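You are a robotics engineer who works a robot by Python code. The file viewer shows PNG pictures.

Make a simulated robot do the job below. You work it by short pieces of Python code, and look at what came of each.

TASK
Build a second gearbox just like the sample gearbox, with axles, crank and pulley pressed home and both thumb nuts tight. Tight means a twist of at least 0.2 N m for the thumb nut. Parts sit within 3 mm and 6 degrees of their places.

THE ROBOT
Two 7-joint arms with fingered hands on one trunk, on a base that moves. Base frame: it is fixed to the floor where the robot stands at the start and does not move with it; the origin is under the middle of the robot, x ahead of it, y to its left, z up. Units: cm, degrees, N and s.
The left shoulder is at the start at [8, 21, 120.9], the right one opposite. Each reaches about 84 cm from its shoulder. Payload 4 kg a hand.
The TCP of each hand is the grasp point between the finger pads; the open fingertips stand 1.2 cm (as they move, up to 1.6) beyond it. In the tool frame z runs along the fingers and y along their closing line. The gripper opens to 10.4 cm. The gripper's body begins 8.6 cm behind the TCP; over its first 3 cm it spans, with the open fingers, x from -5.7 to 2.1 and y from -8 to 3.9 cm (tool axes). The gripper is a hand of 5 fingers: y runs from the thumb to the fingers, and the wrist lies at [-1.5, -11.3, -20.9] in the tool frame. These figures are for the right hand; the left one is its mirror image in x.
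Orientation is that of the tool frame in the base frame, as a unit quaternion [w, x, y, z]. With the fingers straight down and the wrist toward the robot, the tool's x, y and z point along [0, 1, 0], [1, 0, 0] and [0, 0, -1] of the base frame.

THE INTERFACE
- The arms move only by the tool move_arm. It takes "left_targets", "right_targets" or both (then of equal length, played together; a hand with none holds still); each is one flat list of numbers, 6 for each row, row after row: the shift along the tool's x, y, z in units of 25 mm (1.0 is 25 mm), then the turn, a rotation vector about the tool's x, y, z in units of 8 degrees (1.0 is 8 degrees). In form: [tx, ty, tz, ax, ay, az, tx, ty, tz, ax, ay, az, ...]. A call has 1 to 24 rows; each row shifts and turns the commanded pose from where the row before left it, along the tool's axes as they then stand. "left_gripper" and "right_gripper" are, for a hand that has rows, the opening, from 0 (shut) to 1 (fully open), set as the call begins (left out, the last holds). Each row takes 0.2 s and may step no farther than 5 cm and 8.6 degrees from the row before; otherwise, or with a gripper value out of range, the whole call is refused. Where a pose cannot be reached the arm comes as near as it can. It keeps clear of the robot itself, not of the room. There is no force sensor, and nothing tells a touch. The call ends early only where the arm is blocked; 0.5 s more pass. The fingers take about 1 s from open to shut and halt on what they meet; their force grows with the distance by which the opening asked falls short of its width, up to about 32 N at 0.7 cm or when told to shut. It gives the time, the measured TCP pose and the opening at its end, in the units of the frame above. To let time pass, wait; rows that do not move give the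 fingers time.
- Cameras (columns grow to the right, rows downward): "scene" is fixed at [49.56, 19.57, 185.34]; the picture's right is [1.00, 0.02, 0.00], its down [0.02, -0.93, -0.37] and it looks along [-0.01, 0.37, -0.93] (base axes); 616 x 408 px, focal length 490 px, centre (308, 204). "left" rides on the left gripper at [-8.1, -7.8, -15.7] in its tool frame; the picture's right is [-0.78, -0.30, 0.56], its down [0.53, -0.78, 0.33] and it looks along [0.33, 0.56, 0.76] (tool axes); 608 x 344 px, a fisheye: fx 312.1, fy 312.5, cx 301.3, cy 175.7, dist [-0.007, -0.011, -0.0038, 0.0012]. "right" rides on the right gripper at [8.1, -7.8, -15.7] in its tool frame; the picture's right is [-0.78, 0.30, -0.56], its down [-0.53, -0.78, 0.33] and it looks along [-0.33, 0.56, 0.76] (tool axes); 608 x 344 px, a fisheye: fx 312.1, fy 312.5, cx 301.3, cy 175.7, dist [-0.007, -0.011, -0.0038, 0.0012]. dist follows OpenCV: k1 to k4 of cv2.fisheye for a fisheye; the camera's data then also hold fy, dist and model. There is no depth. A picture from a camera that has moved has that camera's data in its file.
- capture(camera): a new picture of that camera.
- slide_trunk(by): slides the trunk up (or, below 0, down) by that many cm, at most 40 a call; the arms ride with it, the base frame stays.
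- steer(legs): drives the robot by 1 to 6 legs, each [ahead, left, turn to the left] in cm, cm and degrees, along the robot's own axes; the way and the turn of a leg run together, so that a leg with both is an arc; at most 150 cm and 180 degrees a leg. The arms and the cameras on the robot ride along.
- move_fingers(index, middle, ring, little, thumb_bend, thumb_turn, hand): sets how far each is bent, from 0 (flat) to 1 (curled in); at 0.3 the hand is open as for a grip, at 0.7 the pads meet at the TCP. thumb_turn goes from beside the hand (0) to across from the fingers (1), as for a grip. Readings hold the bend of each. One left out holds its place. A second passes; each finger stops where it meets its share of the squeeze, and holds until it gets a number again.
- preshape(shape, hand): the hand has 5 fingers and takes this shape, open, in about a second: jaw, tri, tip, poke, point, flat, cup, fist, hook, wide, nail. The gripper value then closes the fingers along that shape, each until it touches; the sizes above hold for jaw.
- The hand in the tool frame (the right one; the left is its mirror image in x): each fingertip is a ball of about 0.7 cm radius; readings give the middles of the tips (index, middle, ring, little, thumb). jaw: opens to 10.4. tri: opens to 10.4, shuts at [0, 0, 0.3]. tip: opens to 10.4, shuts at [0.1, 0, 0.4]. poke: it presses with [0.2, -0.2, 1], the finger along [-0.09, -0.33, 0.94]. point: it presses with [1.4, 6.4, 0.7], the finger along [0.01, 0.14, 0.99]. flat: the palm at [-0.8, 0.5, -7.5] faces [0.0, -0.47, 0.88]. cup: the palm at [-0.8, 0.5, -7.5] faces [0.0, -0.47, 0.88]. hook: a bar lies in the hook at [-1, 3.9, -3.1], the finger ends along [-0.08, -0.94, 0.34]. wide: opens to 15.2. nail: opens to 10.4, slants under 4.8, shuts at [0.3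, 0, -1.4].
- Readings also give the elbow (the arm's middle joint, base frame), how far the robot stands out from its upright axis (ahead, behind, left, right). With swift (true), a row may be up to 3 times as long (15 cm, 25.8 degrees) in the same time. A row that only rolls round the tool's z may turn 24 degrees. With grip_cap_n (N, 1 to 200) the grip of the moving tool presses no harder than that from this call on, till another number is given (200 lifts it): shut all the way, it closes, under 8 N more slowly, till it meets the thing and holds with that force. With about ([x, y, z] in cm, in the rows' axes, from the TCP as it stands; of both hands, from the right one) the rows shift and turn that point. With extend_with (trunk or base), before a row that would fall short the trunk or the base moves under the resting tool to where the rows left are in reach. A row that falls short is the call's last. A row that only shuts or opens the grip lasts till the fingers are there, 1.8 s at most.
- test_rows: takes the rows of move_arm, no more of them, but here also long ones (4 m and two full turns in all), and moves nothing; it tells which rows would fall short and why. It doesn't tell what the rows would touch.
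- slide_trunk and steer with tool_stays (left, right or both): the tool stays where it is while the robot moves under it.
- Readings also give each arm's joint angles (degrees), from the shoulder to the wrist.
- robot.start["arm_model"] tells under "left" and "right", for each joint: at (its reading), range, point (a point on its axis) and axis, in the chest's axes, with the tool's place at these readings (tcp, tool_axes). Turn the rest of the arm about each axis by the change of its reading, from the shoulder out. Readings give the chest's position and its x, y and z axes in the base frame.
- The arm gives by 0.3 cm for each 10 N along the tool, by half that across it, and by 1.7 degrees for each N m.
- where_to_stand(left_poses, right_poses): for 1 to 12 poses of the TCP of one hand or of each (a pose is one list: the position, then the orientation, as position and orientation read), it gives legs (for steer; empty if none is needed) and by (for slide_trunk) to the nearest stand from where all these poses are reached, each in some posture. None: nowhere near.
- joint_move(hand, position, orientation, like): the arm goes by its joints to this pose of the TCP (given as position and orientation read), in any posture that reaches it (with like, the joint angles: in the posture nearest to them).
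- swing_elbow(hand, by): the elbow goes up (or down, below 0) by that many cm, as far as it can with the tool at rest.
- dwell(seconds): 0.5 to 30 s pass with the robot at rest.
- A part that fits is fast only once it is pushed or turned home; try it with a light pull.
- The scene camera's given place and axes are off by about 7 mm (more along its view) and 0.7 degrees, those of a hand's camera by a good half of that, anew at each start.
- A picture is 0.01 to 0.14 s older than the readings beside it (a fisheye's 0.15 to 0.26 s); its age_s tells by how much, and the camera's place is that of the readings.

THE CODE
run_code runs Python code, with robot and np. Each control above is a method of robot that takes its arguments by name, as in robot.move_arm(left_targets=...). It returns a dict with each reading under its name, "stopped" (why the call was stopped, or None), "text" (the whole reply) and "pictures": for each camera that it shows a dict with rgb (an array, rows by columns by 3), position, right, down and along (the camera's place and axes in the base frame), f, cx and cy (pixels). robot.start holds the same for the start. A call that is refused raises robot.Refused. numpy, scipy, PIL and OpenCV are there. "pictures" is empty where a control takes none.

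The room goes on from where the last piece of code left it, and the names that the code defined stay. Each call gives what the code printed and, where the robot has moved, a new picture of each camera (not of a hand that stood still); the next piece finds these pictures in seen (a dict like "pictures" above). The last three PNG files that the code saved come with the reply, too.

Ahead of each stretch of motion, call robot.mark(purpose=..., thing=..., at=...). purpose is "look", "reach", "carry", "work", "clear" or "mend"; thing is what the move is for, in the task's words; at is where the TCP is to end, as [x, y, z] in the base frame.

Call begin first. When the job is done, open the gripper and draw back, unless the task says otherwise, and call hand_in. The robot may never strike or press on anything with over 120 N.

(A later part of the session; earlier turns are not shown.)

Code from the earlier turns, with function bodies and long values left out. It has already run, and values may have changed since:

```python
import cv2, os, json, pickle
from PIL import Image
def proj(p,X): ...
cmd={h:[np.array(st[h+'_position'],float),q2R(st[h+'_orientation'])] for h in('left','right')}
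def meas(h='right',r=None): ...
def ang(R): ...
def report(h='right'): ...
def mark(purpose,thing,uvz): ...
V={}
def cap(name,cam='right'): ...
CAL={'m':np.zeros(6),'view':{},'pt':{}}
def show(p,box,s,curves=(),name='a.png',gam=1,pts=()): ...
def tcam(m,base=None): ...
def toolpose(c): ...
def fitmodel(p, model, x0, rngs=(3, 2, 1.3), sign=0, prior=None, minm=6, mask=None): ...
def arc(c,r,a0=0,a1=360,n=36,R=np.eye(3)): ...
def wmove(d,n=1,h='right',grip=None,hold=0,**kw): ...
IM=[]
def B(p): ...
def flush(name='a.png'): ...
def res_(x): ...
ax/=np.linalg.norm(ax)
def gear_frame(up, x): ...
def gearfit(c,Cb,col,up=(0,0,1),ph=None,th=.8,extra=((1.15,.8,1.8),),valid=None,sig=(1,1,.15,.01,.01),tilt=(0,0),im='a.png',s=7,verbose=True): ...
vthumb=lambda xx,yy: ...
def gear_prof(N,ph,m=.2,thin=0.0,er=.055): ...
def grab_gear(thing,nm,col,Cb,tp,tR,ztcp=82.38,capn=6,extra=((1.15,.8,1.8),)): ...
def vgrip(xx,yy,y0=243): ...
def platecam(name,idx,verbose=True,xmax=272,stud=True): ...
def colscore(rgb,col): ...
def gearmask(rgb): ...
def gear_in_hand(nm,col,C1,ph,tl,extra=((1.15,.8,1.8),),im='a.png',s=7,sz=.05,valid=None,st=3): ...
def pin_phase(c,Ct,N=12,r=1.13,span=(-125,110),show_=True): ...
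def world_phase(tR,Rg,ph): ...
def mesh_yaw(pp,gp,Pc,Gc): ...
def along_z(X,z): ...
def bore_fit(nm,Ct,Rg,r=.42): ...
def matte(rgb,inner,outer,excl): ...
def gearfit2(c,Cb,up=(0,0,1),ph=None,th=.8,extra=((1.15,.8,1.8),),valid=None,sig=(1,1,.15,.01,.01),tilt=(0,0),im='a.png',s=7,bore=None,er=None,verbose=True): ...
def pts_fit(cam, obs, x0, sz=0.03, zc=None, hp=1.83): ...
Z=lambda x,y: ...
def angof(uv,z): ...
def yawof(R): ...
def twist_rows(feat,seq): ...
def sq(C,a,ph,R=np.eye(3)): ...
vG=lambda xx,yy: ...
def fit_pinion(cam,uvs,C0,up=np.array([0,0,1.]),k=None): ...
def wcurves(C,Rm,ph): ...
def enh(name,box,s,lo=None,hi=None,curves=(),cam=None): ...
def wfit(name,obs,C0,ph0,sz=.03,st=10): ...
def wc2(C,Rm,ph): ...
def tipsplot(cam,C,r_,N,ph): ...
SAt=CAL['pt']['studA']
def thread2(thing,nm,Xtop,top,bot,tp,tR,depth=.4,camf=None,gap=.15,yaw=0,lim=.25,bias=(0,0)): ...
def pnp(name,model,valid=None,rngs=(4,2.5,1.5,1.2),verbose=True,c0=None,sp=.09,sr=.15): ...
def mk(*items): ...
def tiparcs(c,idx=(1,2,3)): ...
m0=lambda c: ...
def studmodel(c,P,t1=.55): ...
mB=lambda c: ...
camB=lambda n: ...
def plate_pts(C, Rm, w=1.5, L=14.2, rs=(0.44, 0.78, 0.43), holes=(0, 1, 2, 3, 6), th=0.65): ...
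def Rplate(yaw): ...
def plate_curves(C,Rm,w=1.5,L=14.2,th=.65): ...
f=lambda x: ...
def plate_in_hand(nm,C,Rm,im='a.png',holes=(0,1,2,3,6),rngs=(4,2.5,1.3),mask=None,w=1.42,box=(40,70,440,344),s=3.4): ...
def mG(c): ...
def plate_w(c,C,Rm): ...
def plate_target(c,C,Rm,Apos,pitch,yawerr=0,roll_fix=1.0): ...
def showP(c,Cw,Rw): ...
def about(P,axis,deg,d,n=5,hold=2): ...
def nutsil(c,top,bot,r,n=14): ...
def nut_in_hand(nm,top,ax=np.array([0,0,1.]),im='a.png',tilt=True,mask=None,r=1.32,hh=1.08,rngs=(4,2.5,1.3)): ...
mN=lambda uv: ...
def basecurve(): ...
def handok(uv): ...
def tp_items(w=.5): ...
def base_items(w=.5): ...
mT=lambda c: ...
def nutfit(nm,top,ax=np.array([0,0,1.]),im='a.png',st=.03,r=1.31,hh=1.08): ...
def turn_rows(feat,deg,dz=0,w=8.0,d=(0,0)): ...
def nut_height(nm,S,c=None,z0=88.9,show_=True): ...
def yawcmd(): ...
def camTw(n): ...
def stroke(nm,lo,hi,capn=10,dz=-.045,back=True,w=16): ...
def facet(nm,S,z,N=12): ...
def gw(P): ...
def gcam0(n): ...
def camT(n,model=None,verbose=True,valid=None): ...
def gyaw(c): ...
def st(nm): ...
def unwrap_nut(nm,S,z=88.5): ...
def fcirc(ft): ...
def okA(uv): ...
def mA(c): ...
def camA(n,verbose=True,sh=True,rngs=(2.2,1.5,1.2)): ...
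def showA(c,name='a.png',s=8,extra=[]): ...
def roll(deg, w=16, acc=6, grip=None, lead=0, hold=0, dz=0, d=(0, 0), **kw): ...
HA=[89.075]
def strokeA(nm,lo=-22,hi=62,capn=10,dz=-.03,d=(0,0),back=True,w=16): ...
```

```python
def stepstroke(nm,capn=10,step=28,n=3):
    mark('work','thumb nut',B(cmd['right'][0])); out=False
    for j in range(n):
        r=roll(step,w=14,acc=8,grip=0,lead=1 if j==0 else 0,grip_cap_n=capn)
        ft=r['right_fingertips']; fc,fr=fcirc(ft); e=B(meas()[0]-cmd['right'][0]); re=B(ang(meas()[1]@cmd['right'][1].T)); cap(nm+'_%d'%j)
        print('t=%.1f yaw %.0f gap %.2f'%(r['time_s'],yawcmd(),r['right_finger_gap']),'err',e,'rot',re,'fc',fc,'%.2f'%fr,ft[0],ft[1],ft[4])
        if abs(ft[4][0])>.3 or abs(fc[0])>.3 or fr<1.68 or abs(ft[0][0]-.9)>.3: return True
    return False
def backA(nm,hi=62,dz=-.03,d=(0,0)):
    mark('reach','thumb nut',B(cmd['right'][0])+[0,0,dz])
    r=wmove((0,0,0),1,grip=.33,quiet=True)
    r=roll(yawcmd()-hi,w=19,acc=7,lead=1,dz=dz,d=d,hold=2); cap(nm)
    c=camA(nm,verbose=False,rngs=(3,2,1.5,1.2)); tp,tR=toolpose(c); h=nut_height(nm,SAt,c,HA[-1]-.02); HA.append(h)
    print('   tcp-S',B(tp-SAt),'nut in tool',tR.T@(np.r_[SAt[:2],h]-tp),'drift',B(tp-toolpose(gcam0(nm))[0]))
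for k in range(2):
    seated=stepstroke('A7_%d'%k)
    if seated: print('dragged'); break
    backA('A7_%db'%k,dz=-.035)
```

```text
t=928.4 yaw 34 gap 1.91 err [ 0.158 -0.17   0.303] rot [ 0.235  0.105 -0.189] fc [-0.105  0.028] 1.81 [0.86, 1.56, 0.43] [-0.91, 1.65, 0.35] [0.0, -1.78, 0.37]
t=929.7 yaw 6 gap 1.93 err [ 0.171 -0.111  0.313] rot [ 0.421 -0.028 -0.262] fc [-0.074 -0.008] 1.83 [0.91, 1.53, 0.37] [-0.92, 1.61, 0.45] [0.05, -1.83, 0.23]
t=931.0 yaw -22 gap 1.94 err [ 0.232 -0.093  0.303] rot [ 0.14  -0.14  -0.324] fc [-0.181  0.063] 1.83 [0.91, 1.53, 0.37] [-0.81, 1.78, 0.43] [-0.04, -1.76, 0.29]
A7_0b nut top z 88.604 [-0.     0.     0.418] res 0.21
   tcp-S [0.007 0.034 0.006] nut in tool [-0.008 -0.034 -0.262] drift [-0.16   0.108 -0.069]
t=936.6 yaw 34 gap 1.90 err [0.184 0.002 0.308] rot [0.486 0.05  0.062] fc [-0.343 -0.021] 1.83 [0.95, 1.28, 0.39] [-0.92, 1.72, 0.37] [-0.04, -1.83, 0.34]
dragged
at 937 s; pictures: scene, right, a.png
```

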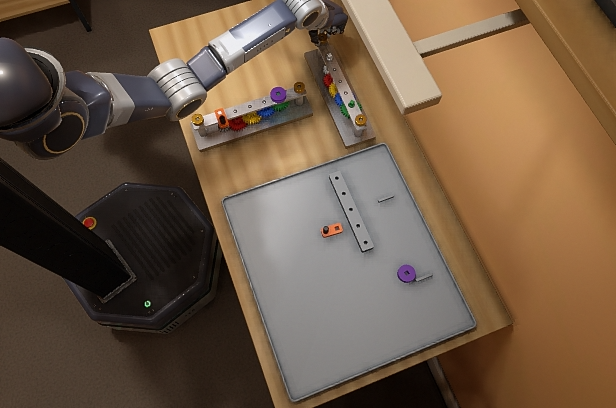

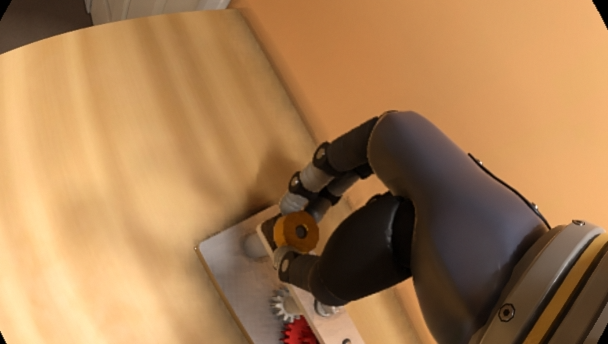

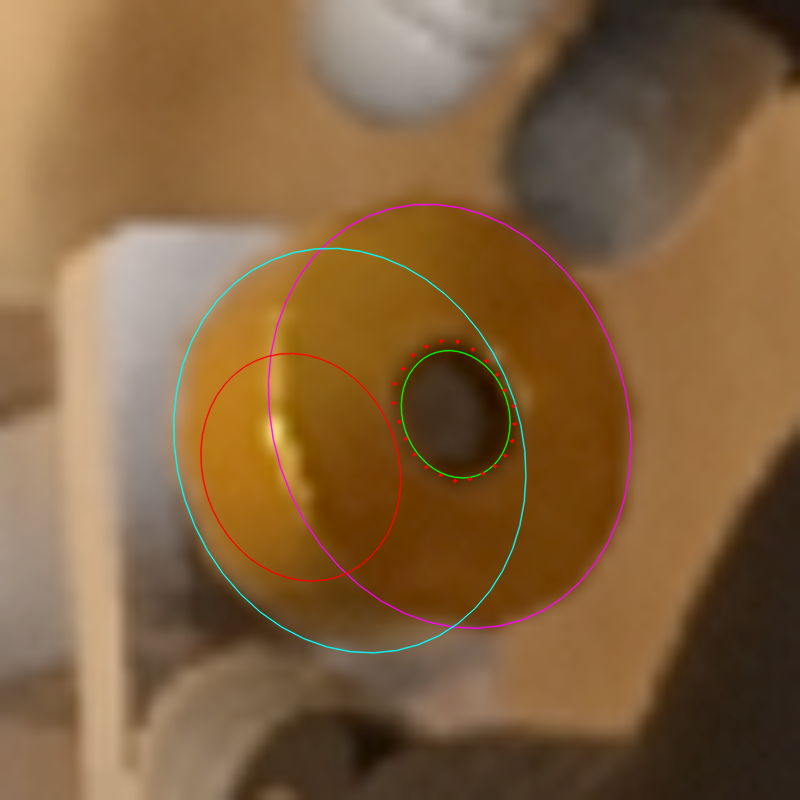

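```python
def step(deg,nm,capn=None):
    mark('work','thumb nut',B(cmd['right'][0]))
    r=roll(deg,w=8,acc=6,**({} if capn is None else dict(grip=0,lead=1,grip_cap_n=capn)))
    ft=r['right_fingertips']; fc,fr=fcirc(ft); e=B(meas()[0]-cmd['right'][0]); re=B(ang(meas()[1]@cmd['right'][1].T)); cap(nm)
    q=tcam(CAL['m'],V[nm]); xb,eb,rb=fitmodel(q,lambda x:arc(np.r_[x,-.26],.40,0,360,20),[-.1,-.05],sign=1,minm=5,rngs=(6,3,2,1.3))
    print('t=%.1f yaw %.0f gap %.2f'%(r['time_s'],yawcmd(),r['right_finger_gap']),'err',e,'rot',re,'fc',fc,'%.2f'%fr,'bore',xb,ft[0],ft[1],ft[4])
    return abs(ft[4][0])>.3 or abs(xb[0])>.4 or fr<1.68 or abs(ft[0][0]-.9)>.3
for j in range(4):
    if step(14,'A8_%d'%j): print('dragged'); break
for n in ['A7_1_0']+['A8_%d'%i for i in range(j+1)]:
    IM.append(show(V[n],(262,195,332,275),5,[],None,gam=.6))
flush()
```

```text
t=937.7 yaw 20 gap 1.84 err [ 0.168 -0.013  0.308] rot [ 0.375  0.006 -0.055] fc [-0.298 -0.01 ] 1.84 bore [-0.091 -0.038] [0.87, 1.41, 0.43] [-0.92, 1.72, 0.37] [-0.04, -1.83, 0.34]
t=938.7 yaw 6 gap 1.85 err [0.238 0.002 0.308] rot [ 0.217 -0.326 -0.007] fc [-0.358 -0.025] 1.83 bore [-0.073 -0.033] [0.94, 1.27, 0.39] [-0.92, 1.72, 0.37] [-0.04, -1.83, 0.34]
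t=939.5 yaw -8 gap 1.85 err [ 0.316 -0.126  0.288] rot [ 0.423 -0.223  0.057] fc [-0.358 -0.025] 1.83 bore [-0.079 -0.067] [0.94, 1.27, 0.39] [-0.92, 1.72, 0.37] [-0.04, -1.83, 0.34]
t=940.5 yaw -22 gap 1.80 err [ 0.303 -0.132  0.308] rot [ 0.17  -0.501 -0.001] fc [-0.3    0.015] 1.81 bore [-0.062 -0.001] [1.0, 1.28, 0.39] [-0.92, 1.72, 0.37] [-0.12, -1.79, 0.33]
at 941 s; pictures: scene, right, a.png
```

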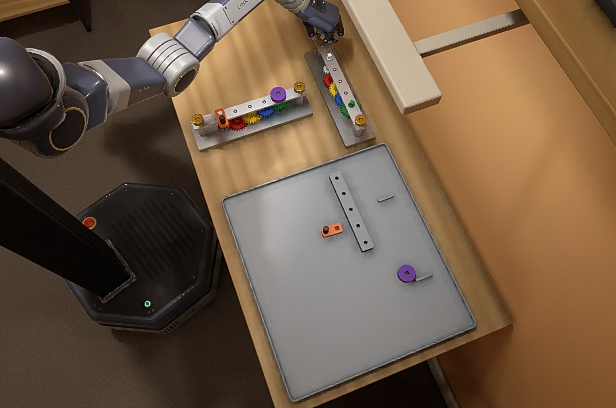

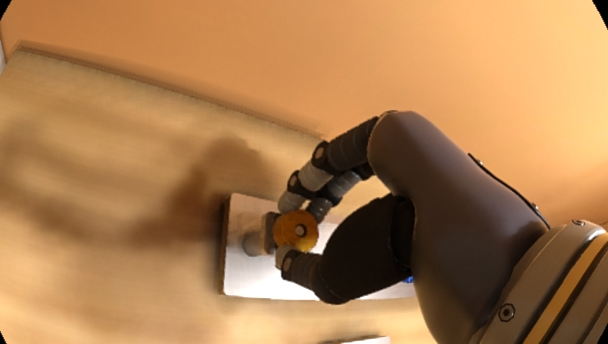

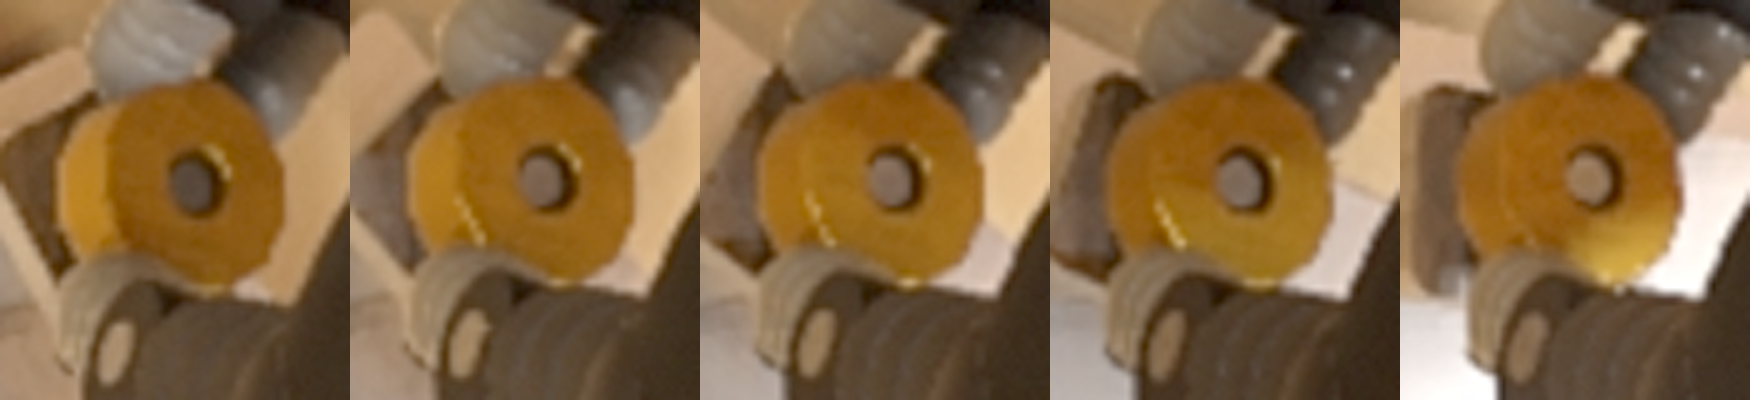

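```python
backA('A8b',dz=-.03,d=(-.03,-.02))
for j in range(4):
    if step(21,'A9_%d'%j,capn=10 if j==0 else None): print('dragged'); break
for n in ['A9_%d'%i for i in range(j+1)]:
    IM.append(show(V[n],(262,195,332,275),5,[],None,gam=.6))
flush('b.png')
```

```text
A8b nut top z 88.538 [-0.     0.     0.412] res 0.22
   tcp-S [ 0.021  0.033 -0.083] nut in tool [ 0.005 -0.041 -0.285] drift [-0.133  0.099 -0.044]
t=946.5 yaw 41 gap 2.00 err [ 0.095 -0.113  0.268] rot [ 0.138  0.017 -0.184] fc [-0.131  0.018] 1.79 bore [-0.046  0.036] [0.79, 1.55, 0.45] [-0.86, 1.65, 0.34] [-0.14, -1.77, 0.38]
t=947.8 yaw 20 gap 1.91 err [-0.027 -0.042  0.348] rot [ 0.371 -0.157 -0.264] fc [-0.352  0.029] 1.85 bore [-0.132  0.006] [0.88, 1.41, 0.46] [-0.92, 1.79, 0.39] [0.16, -1.75, 0.3]
t=949.0 yaw -1 gap 1.90 err [ 0.146 -0.015  0.368] rot [ 0.094 -0.554  0.348] fc [-0.283  0.08 ] 1.78 bore [-0.143 -0.009] [0.88, 1.43, 0.3] [-0.75, 1.8, 0.43] [0.0, -1.68, 0.33]
t=950.1 yaw -22 gap 1.93 err [ 0.288 -0.062  0.318] rot [ 0.321 -0.561  0.161] fc [-0.111  0.098] 1.82 bore [-0.023  0.065] [1.04, 1.51, 0.41] [-0.92, 1.73, 0.41] [-0.23, -1.72, 0.23]
at 950 s; pictures: scene, a.png, b.png
```

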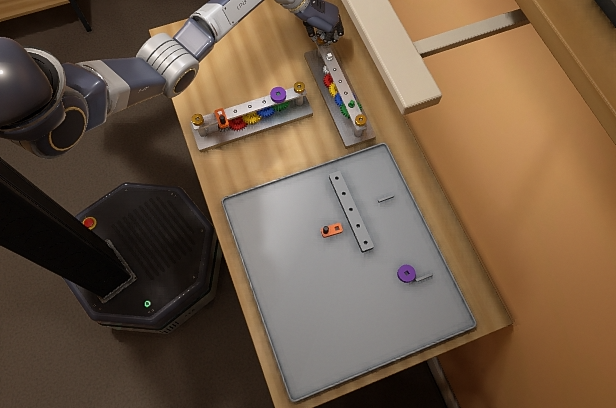

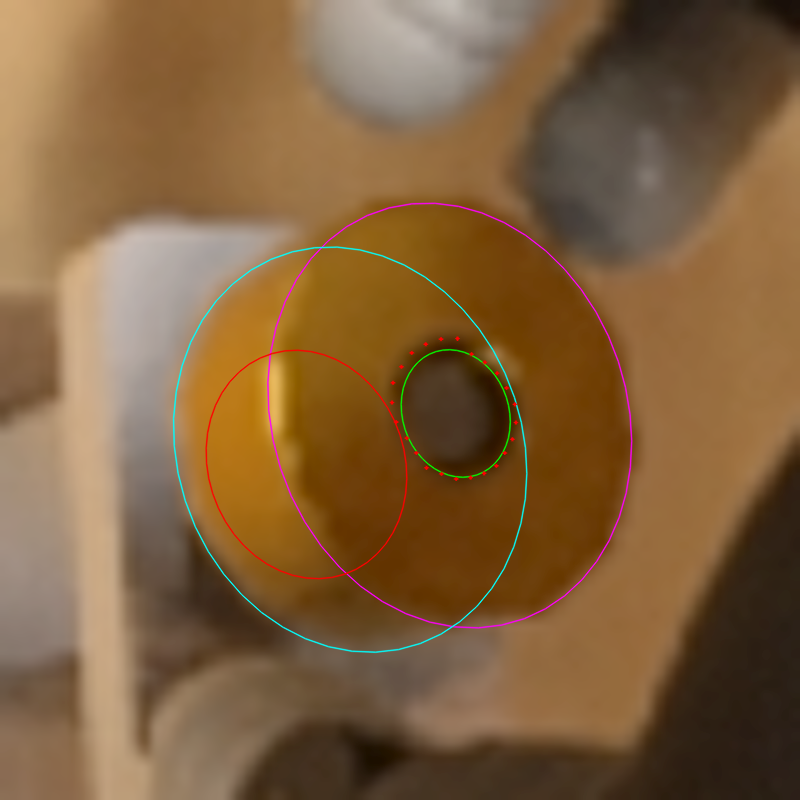

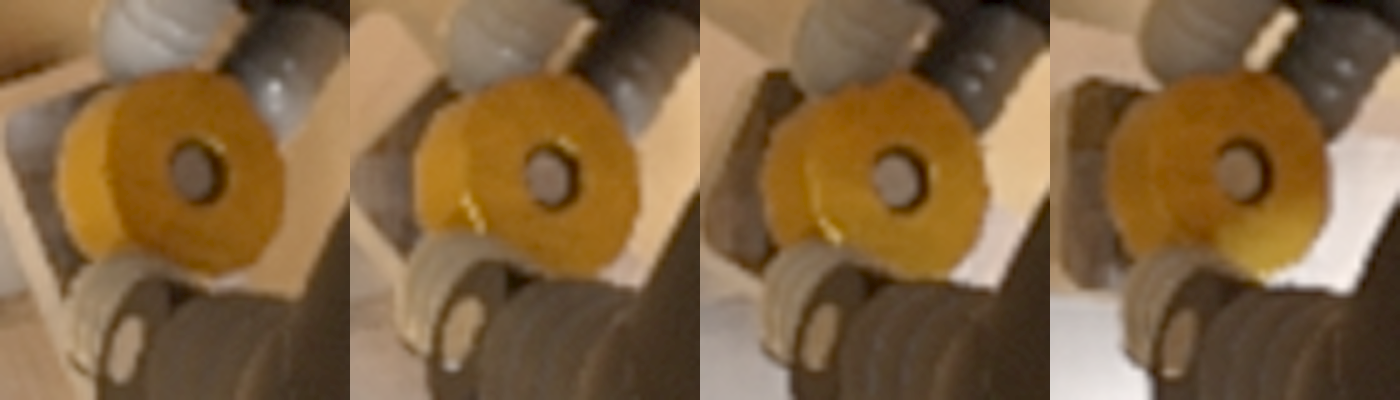

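```python
def facet(nm,ztop=-.27,N=(12,),plot=False):
    q=tcam(CAL['m'],V[nm]); a_=q['rgb'].astype(float)
    xb,eb,rb=fitmodel(q,lambda x:arc(np.r_[x,ztop],.40,0,360,20),[-.1,-.05],sign=1,minm=5,rngs=(6,3,2,1.3))
    C=np.r_[xb,ztop]; th=np.radians(np.arange(0,360,3.)); rr=np.arange(.9,1.7,.01)
    P=C+np.stack([np.outer(np.cos(th),rr),np.outer(np.sin(th),rr),0*np.outer(th,rr)],-1)
    uv=proj(q,P.reshape(-1,3)).reshape(len(th),len(rr),2)
    im=np.stack([cv2.remap(a_[...,k].astype(np.float32),uv[...,0].astype(np.float32),uv[...,1].astype(np.float32),cv2.INTER_CUBIC) for k in range(3)],-1)
    g=np.linalg.norm(im[:,6:]-im[:,:-6],axis=2); rm=rr[3:-3]; sel=(rm>1.1)&(rm<1.5); g=g*sel
    k=g.argmax(1); re=[]
    for i in range(len(th)):
        w=np.clip(g[i]-.7*g[i,k[i]],0,None)*(np.abs(rm-rm[k[i]])<.08); re.append((w*rm).sum()/w.sum())
    return np.degrees(th),np.array(re),g.max(1),im
import matplotlib
matplotlib.use('Agg'); import matplotlib.pyplot as plt
names=['A8_0','A8_1','A8_2','A8_3','A9_0','A9_1','A9_2','A9_3']
fig,ax=plt.subplots(len(names),1,figsize=(14,14))
for a,n in zip(ax,names):
    th,re,g,im=facet(n); a.imshow(np.clip(im.transpose(1,0,2)/255,0,1)**.6,extent=(-1.5,358.5,1.7,.9),aspect='auto'); a.plot(th,re,'c.',ms=3); a.set_ylabel(n)
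plt.tight_layout(); plt.savefig('a.png',dpi=90); plt.close()
```

```text
Traceback (most recent call last):
  File "code360", line 13, in <module>
    import matplotlib
ModuleNotFoundError: No module named 'matplotlib'
at 950 s; pictures: none, as the robot has not moved
```

```python
def unroll(names,name='a.png'):
    rows=[]
    for n in names:
        th,re,g,im=facet(n); o=(np.clip(im.transpose(1,0,2)/255,0,1)**.6*255).astype(np.uint8)[10:70]
        o=cv2.resize(np.ascontiguousarray(o),(1440,150),interpolation=cv2.INTER_CUBIC)
        for t_,r_ in zip(th,re): cv2.circle(o,(int((t_+1.5)*4),int((r_-1.0)*250)),2,(0,255,255),-1)
        cv2.putText(o,n,(5,15),0,.5,(255,255,255),1)
        for t_ in range(0,360,30): cv2.line(o,(int((t_+1.5)*4),135),(int((t_+1.5)*4),149),(255,0,0),1)
        rows.append(o)
    Image.fromarray(np.vstack(rows)).save(name)
unroll(['A8_0','A8_1','A8_2','A8_3','A9_0','A9_1','A9_2','A9_3'])
```

```text
at 950 s; pictures: a.png
```

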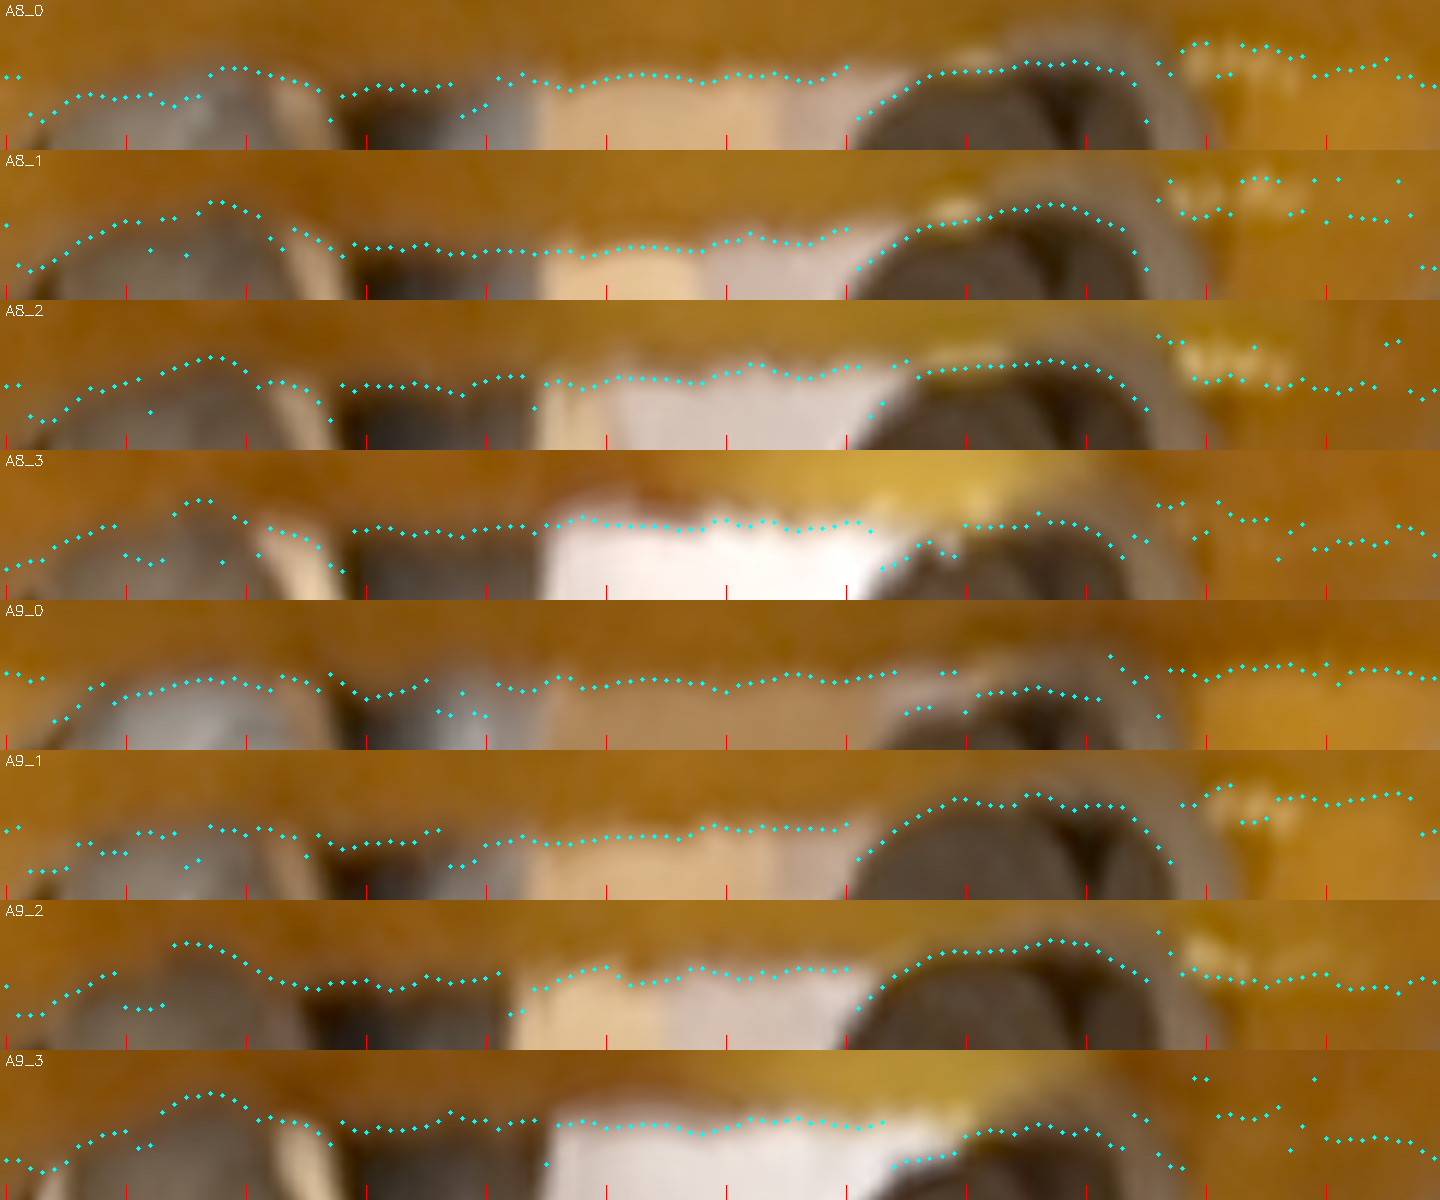

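```python
def phase(nm,rng=(130,212),extra=None):
    th,re,g,im=facet(nm)
    sel=(th>=rng[0])&(th<=rng[1])
    if extra: sel|=(th>=extra[0])&(th<=extra[1])
    t=np.radians(th[sel]); r=re[sel]; best=[]
    for ph in np.arange(0,30,1.):
        a=((th[sel]-ph)%30)-15; m=1.29/np.cos(np.radians(a)); m=np.convolve(np.r_[m[0],m,m[-1]],[.25,.5,.25],'valid')
        A=np.c_[np.ones_like(t),np.cos(t),np.sin(t)]; x=np.linalg.lstsq(A,r-m,rcond=None)[0]; best.append(np.sqrt(np.mean((A@x+m-r)**2)))
    best=np.array(best); return int(best.argmin()),round(best.min(),4),round(best.max(),4)
for n in ['A7_0_0','A7_0_1','A7_0_2','A7_0b','A7_1_0','A8_0','A8_1','A8_2','A8_3','A8b','A9_0','A9_1','A9_2','A9_3','Q8_9','Q8_10','F0','F1','F2','F3','F4','F5']:
    d=B(V[n]['tcp'][1][:,1]); yw=np.degrees(np.arctan2(d[1],d[0])); p=phase(n); print(n,'yaw %.1f'%yw,p,'world cw %.0f'%((p[0]-yw)%30))
unroll(['Q8_10','F0','F1','F2','F3','F4','F5'])
```

```text
A7_0_0 yaw 33.8 (4, np.float64(0.0127), np.float64(0.0261)) world cw 0
A7_0_1 yaw 5.7 (7, np.float64(0.0126), np.float64(0.0273)) world cw 1
A7_0_2 yaw -22.3 (8, np.float64(0.0332), np.float64(0.0398)) world cw 0
A7_0b yaw 62.0 (0, np.float64(0.0125), np.float64(0.0304)) world cw 28
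A7_1_0 yaw 34.1 (21, np.float64(0.0103), np.float64(0.0276)) world cw 17
A8_0 yaw 19.9 (22, np.float64(0.0094), np.float64(0.0243)) world cw 2
A8_1 yaw 6.0 (20, np.float64(0.0111), np.float64(0.0241)) world cw 14
A8_2 yaw -7.9 (21, np.float64(0.02), np.float64(0.029)) world cw 29
A8_3 yaw -22.0 (16, np.float64(0.0132), np.float64(0.0241)) world cw 8
A8b yaw 61.5 (13, np.float64(0.0143), np.float64(0.0301)) world cw 12
A9_0 yaw 40.8 (29, np.float64(0.0126), np.float64(0.0268)) world cw 18
A9_1 yaw 19.7 (19, np.float64(0.0108), np.float64(0.0188)) world cw 29
A9_2 yaw -0.7 (10, np.float64(0.0145), np.float64(0.0312)) world cw 11
A9_3 yaw -21.8 (17, np.float64(0.0327), np.float64(0.035)) world cw 9
Q8_9 yaw 67.9 (9, np.float64(0.0115), np.float64(0.0294)) world cw 1
Q8_10 yaw 68.0 (9, np.float64(0.0867), np.float64(0.0951)) world cw 1
F0 yaw 67.8 (5, np.float64(0.0181), np.float64(0.0274)) world cw 27
F1 yaw 58.0 (0, np.float64(0.0177), np.float64(0.0346)) world cw 2
F2 yaw 48.4 (19, np.float64(0.0403), np.float64(0.05)) world cw 1
F3 yaw 48.0 (20, np.float64(0.0101), np.float64(0.0231)) world cw 2
F4 yaw 48.0 (18, np.float64(0.0175), np.float64(0.0325)) world cw 0
F5 yaw 33.1 (21, np.float64(0.1234), np.float64(0.1293)) world cw 18
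at 950 s; pictures: a.png
```

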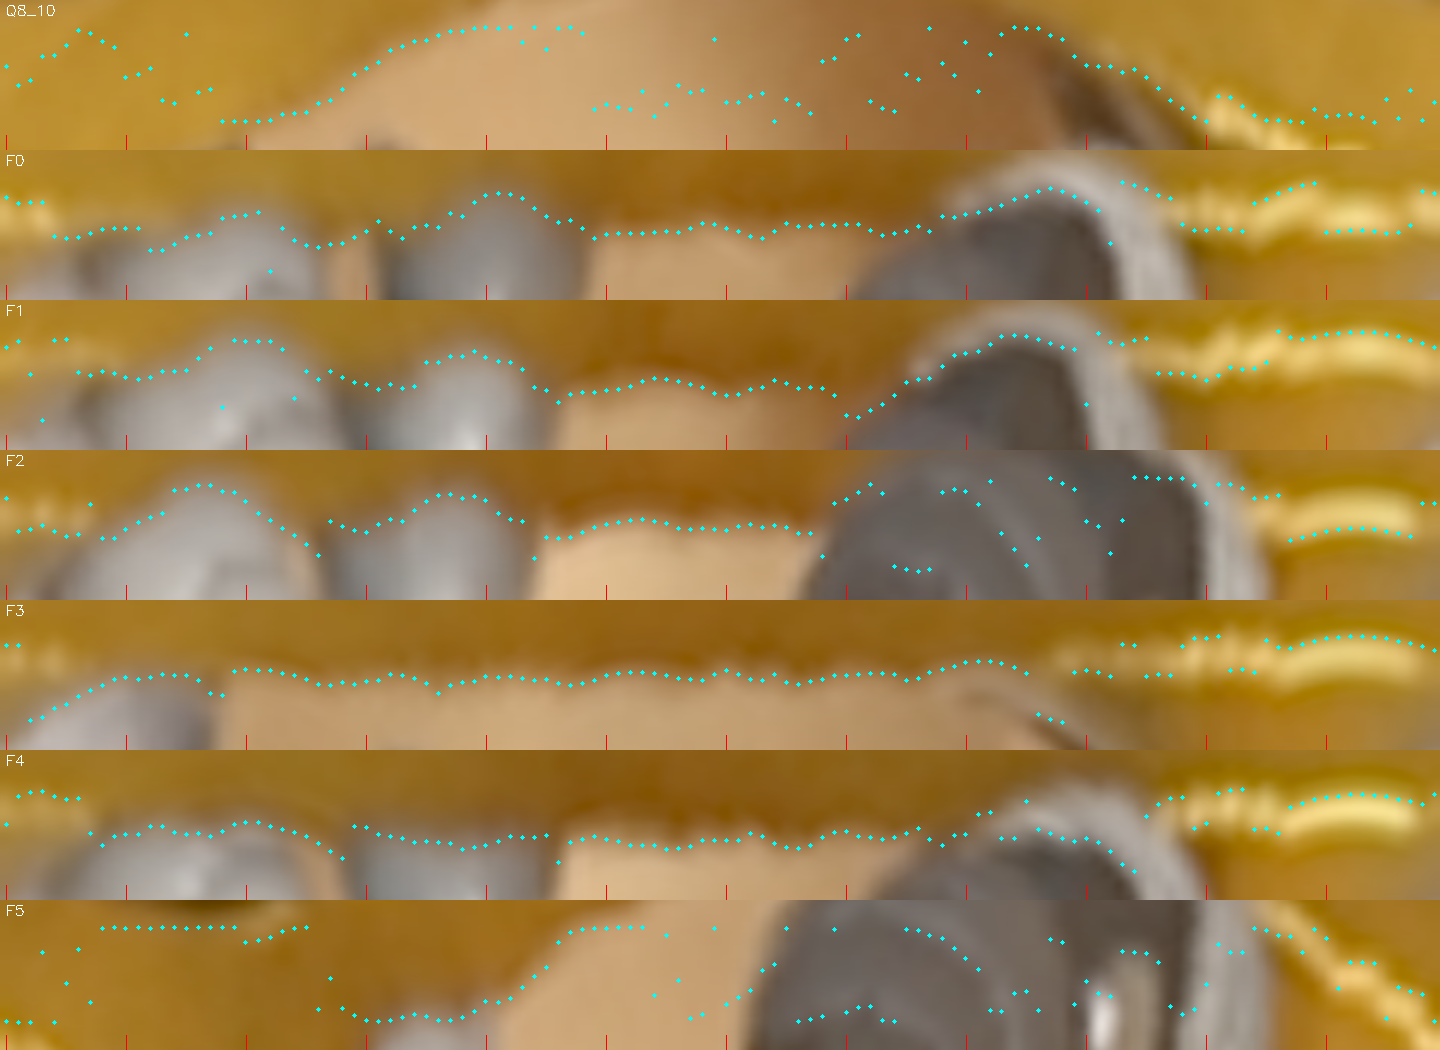

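```python
backA('A9b',dz=-.06,d=(0,0))
def wphase(n,**k):
    d=B(V[n]['tcp'][1][:,1]); yw=np.degrees(np.arctan2(d[1],d[0])); p=phase(n,**k); print(n,'yaw %.1f'%yw,p,'world cw %.0f'%((p[0]-yw)%30))
for n in ('A7_0b','A8b','A9b'): wphase(n,rng=(125,240))
unroll(['A7_0b','A8b','A9b'],'b.png')
```

```text
A9b nut top z 88.534 [-0.     0.001  0.426] res 0.27
   tcp-S [ 0.008  0.038 -0.067] nut in tool [-0.009 -0.04  -0.266] drift [-0.223  0.139 -0.083]
A7_0b yaw 62.0 (29, np.float64(0.0109), np.float64(0.0279)) world cw 27
A8b yaw 61.5 (12, np.float64(0.013), np.float64(0.031)) world cw 11
A9b yaw 62.0 (19, np.float64(0.0129), np.float64(0.0281)) world cw 17
at 954 s; pictures: scene, right, a.png, b.png
```

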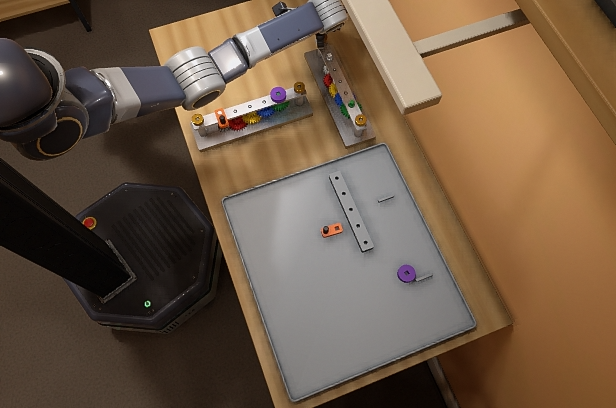

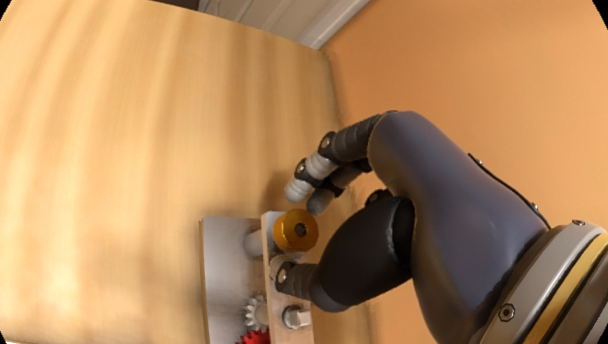

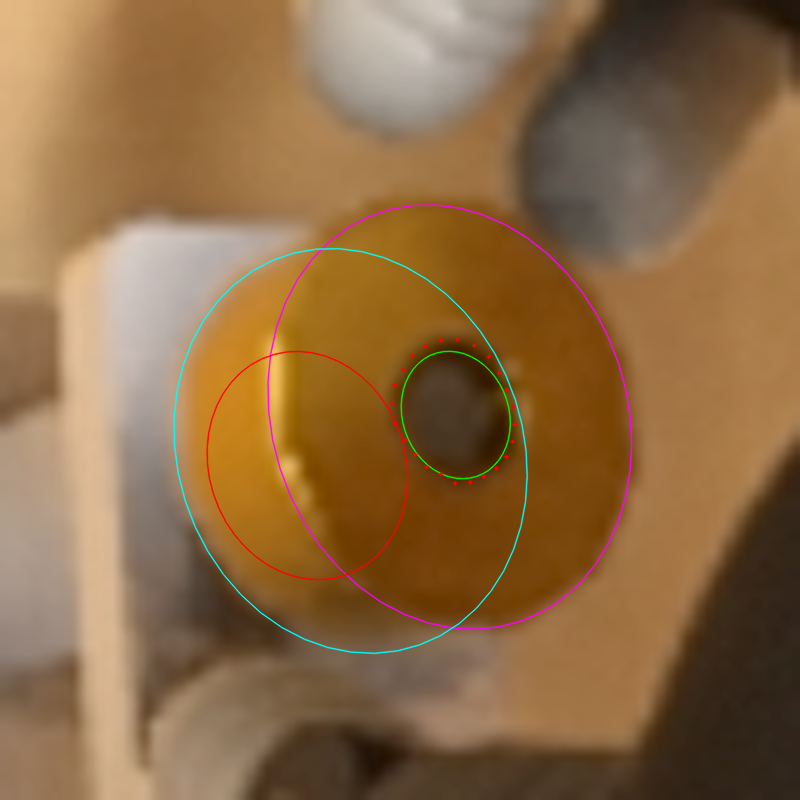

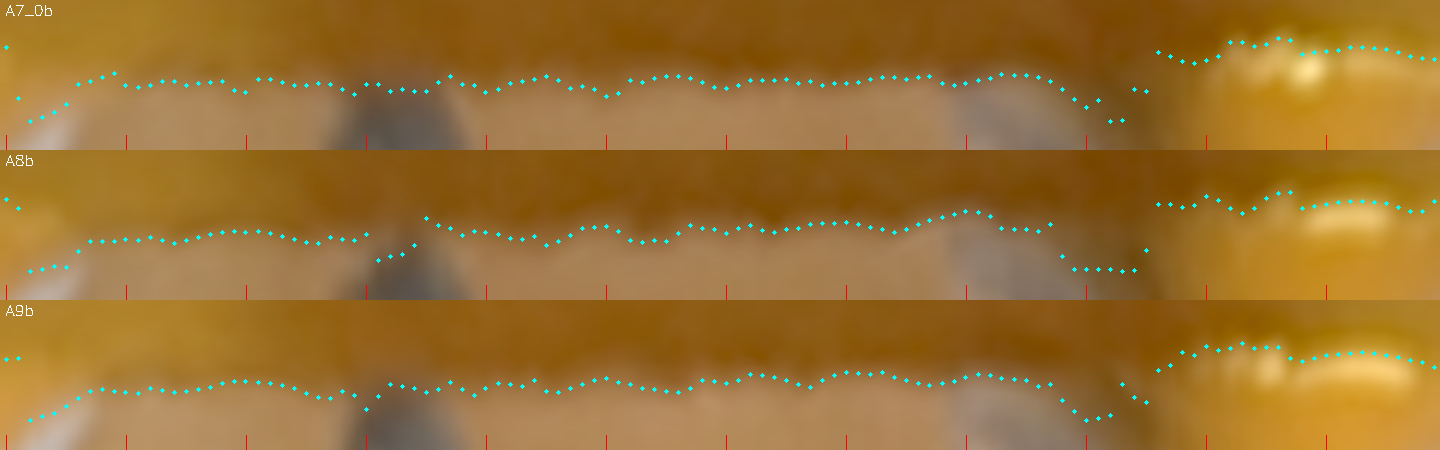

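```python
def tstep(deg,nm,capn=None):
    mark('work','thumb nut',B(cmd['right'][0]))
    r=roll(deg,w=6,acc=5,hold=1,**({} if capn is None else dict(grip=0,lead=1,grip_cap_n=capn)))
    ft=r['right_fingertips']; fc,fr=fcirc(ft); e=B(meas()[0]-cmd['right'][0]); re=B(ang(meas()[1]@cmd['right'][1].T)); cap(nm)
    q=tcam(CAL['m'],V[nm]); xb,eb,rb=fitmodel(q,lambda x:arc(np.r_[x,-.26],.40,0,360,20),[-.1,-.05],sign=1,minm=5,rngs=(6,3,2,1.3))
    print('t=%.1f yaw %.0f gap %.2f'%(r['time_s'],yawcmd(),r['right_finger_gap']),'err',e,'rot',re,'fc',fc,'%.2f'%fr,'bore',xb,ft[0],ft[1],ft[4])
    wphase(nm,rng=(135,205))
    return abs(ft[4][0])>.4 or abs(xb[0])>.3 or fr<1.64 or abs(ft[0][0]-.9)>.4
ns=[]
for j in range(3):
    ns.append('B1_%d'%j)
    if tstep(10,ns[-1],24 if j==0 else None): print('skew'); break
unroll(ns,'b.png')
for n in ns: IM.append(show(V[n],(262,195,332,275),6,[],None,gam=.6))
flush('a.png')
```

```text
t=955.6 yaw 52 gap 1.79 err [ 0.138 -0.087  0.248] rot [0.412 0.101 0.013] fc [-0.229 -0.076] 1.76 bore [-0.151  0.006] [0.86, 1.31, 0.37] [-0.91, 1.55, 0.32] [0.03, -1.82, 0.21]
B1_0 yaw 52.0 (8, np.float64(0.014), np.float64(0.02)) world cw 16
t=956.7 yaw 42 gap 1.67 err [-0.027 -0.042  0.218] rot [0.295 0.046 0.344] fc [-0.209 -0.012] 1.68 bore [-0.254 -0.013] [0.91, 1.24, 0.24] [-0.8, 1.56, 0.4] [-0.25, -1.69, 0.27]
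B1_1 yaw 42.3 (26, np.float64(0.013), np.float64(0.0239)) world cw 14
t=957.8 yaw 32 gap 1.64 err [-0.023  0.183  0.308] rot [ 0.362 -0.293  0.47 ] fc [-0.354  0.046] 1.74 bore [-0.332  0.041] [0.91, 1.24, 0.24] [-0.89, 1.7, 0.36] [-0.25, -1.69, 0.27]
B1_2 yaw 32.5 (25, np.float64(0.0077), np.float64(0.0234)) world cw 23
skew
at 958 s; pictures: scene, right, b.png, a.png
```

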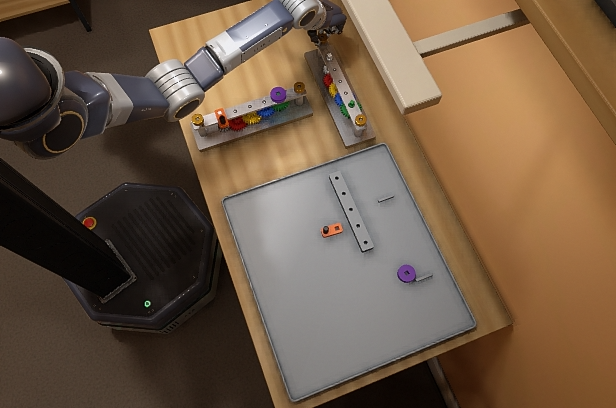

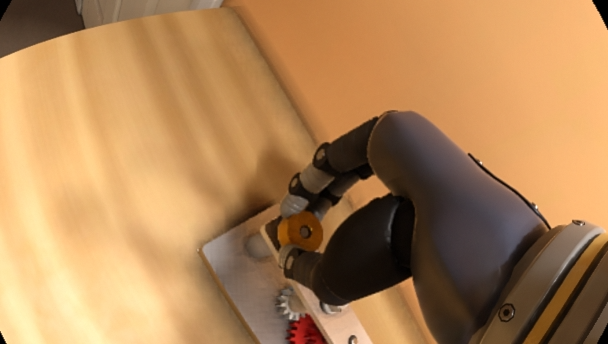

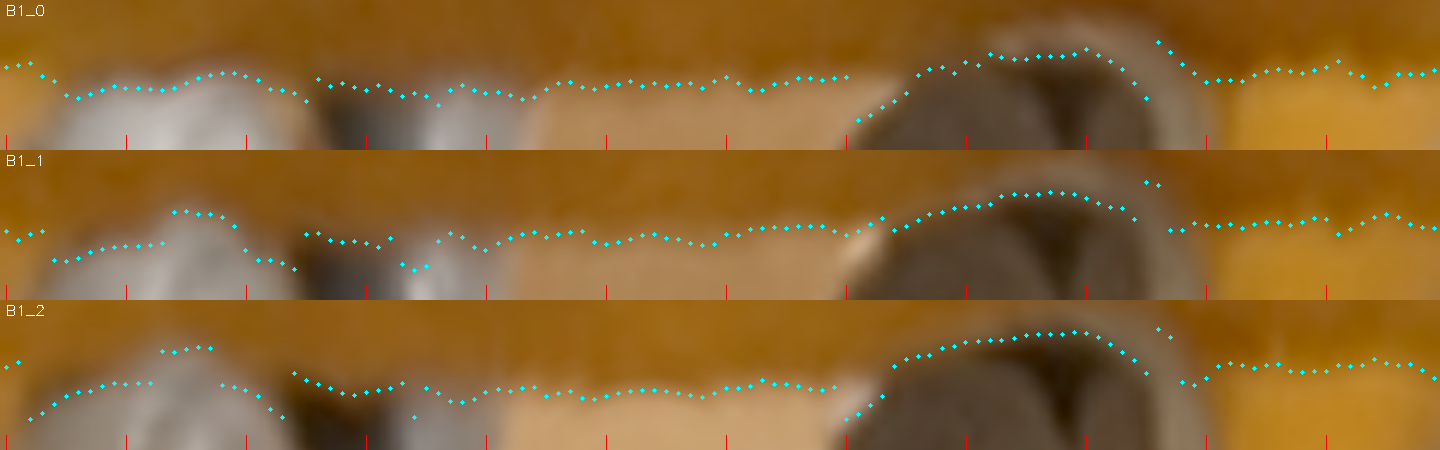

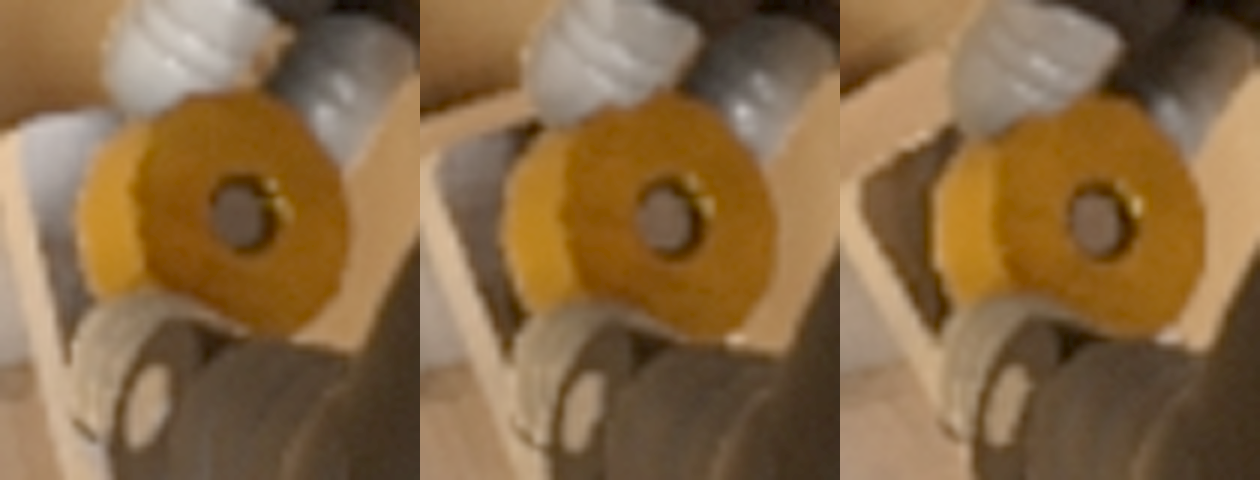

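```python
mark('reach','thumb nut',B(cmd['right'][0]))
r=wmove((0,0,0),1,grip=.33,quiet=True)
r=roll(yawcmd()-52,w=12,acc=7,hold=2); cap('B2o'); report(); wphase('B2o',rng=(125,240))
c=camA('B2o',rngs=(3,2,1.5,1.2)); tp,tR=toolpose(c); print('nut in tool',tR.T@(np.r_[SAt[:2],88.535]-tp),'drift',B(tp-toolpose(gcam0('B2o'))[0]))
wphase('G1',rng=(125,240)) if False else None
def firm(deg,nm,capn=32,w=10):
    mark('work','thumb nut',B(cmd['right'][0]))
    r=roll(deg,w=w,acc=8,hold=1,grip=0,lead=1,grip_cap_n=capn)
    ft=r['right_fingertips']; fc,fr=fcirc(ft); e=B(meas()[0]-cmd['right'][0]); re=B(ang(meas()[1]@cmd['right'][1].T)); cap(nm)
    q=tcam(CAL['m'],V[nm]); xb,eb,rb=fitmodel(q,lambda x:arc(np.r_[x,-.26],.40,0,360,20),fc,sign=1,minm=5,rngs=(6,3,2,1.3))
    print('t=%.1f yaw %.0f gap %.2f'%(r['time_s'],yawcmd(),r['right_finger_gap']),'err',e,'rot',re,'fc',fc,'%.2f'%fr,'bore',xb,ft[0],ft[1],ft[4])
    wphase(nm,rng=(135,205))
firm(28,'B2')
unroll(['B2o','B2'],'b.png')
for n in ['B2o','B2']: IM.append(show(V[n],(262,195,332,275),8,[],None,gam=.6))
flush('a.png')
```

```text
t=960.5 right uvz [86.765 75.031 88.25 ] err [ 0.173 -0.134  0.258] rot err [ 0.041 -0.082 -0.098] gap 3.6 stopped None
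B2o yaw 51.9 (13, np.float64(0.0114), np.float64(0.0267)) world cw 21
pnp B2o [-0.012  0.012  0.005 -0.016 -0.012 -0.018] med 0.10 n 21
nut in tool [-0.017 -0.047 -0.39 ] drift [-0.187  0.067 -0.099]
t=962.6 yaw 24 gap 1.22 err [ 0.259 -0.082  0.348] rot [ 0.204 -0.313 -0.156] fc [-0.019  0.024] 1.65 bore [0.106 0.053] [1.18, 1.16, 0.34] [-0.87, 1.44, 0.4] [-0.32, -1.6, 0.28]
B2 yaw 23.8 (15, np.float64(0.012), np.float64(0.0311)) world cw 21
at 963 s; pictures: scene, right, b.png, a.png
```

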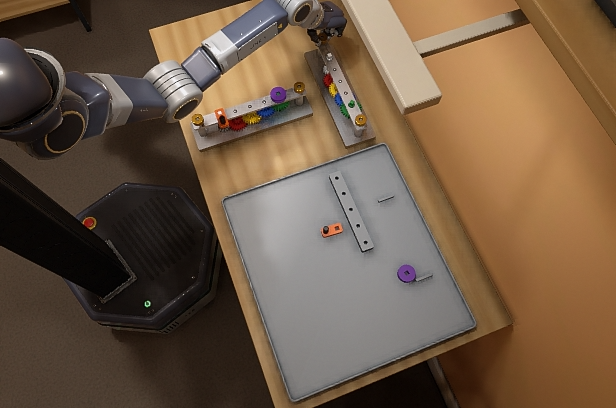

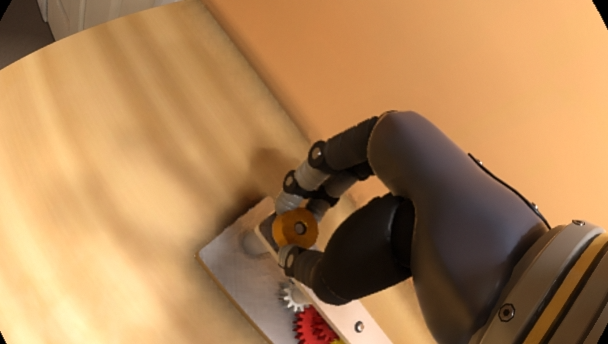

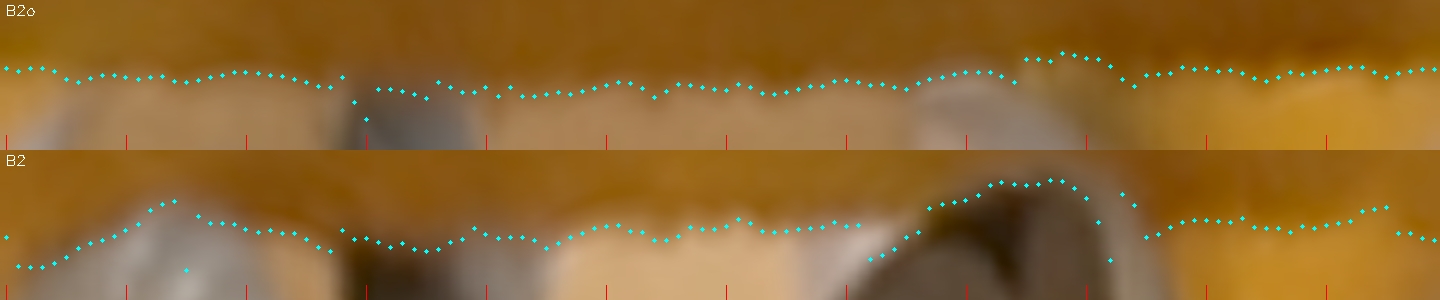

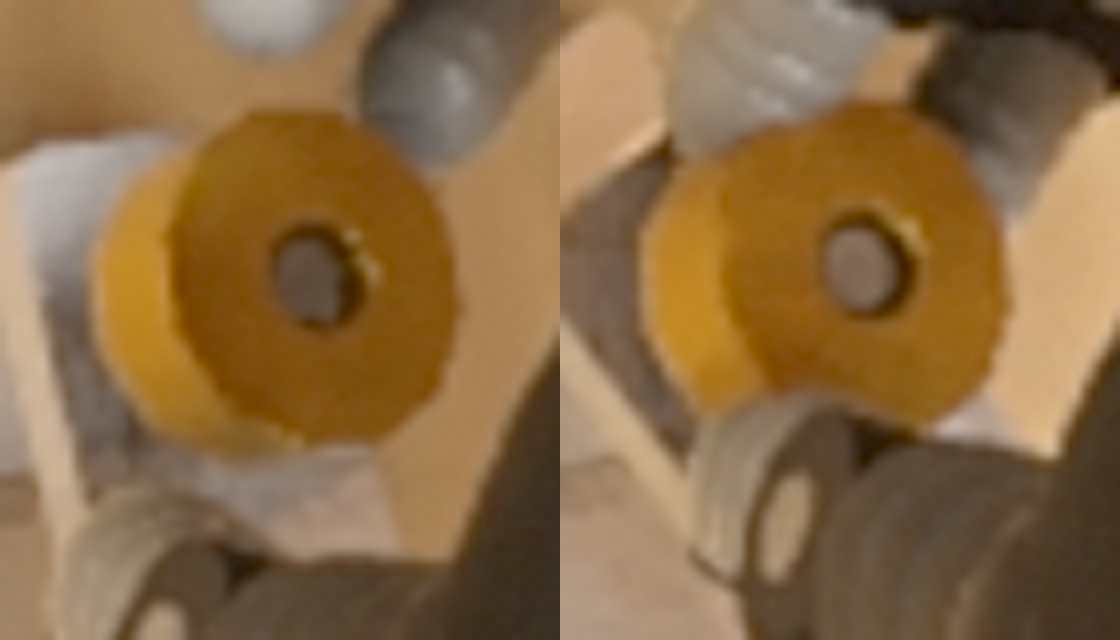

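```python
def more(deg,nm,w=12,acc=10):
    mark('work','thumb nut',B(cmd['right'][0]))
    r=roll(deg,w=w,acc=acc)
    ft=r['right_fingertips']; fc,fr=fcirc(ft); e=B(meas()[0]-cmd['right'][0]); re=B(ang(meas()[1]@cmd['right'][1].T)); cap(nm)
    q=tcam(CAL['m'],V[nm]); xb,eb,rb=fitmodel(q,lambda x:arc(np.r_[x,-.3],.40,0,360,20),fc,sign=1,minm=5,rngs=(6,3,2,1.3))
    print('t=%.1f yaw %.0f gap %.2f'%(r['time_s'],yawcmd(),r['right_finger_gap']),'err',e,'rot',re,'fc',fc,'%.2f'%fr,'bore',xb,ft[0],ft[1],ft[4])
    wphase(nm,rng=(135,205)); return abs(xb[0])>.33 or fr<1.5 or abs(ft[4][0])>.6
ns=[]
for j in range(2):
    ns.append('B3_%d'%j)
    if more(13,ns[-1]): print('skew'); break
unroll(ns,'b.png')
for n in ns: IM.append(show(V[n],(262,195,332,275),8,[],None,gam=.6))
flush('a.png')
```

```text
t=963.6 yaw 11 gap 1.28 err [0.005 0.01  0.178] rot [ 0.392 -0.176  0.436] fc [-0.121  0.044] 1.62 bore [-0.114  0.07 ] [1.12, 1.08, 0.33] [-0.97, 1.42, 0.44] [-0.53, -1.52, 0.25]
B3_0 yaw 11.4 (7, np.float64(0.0115), np.float64(0.0219)) world cw 26
t=964.5 yaw -2 gap 1.28 err [ 0.025 -0.02   0.218] rot [ 0.445 -0.462  0.776] fc [-0.201  0.033] 1.70 bore [-0.115  0.092] [0.97, 1.27, 0.4] [-1.19, 1.42, 0.37] [-0.14, -1.67, 0.24]
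B3_1 yaw -1.2 (8, np.float64(0.0167), np.float64(0.0265)) world cw 9
at 964 s; pictures: scene, right, b.png, a.png
```

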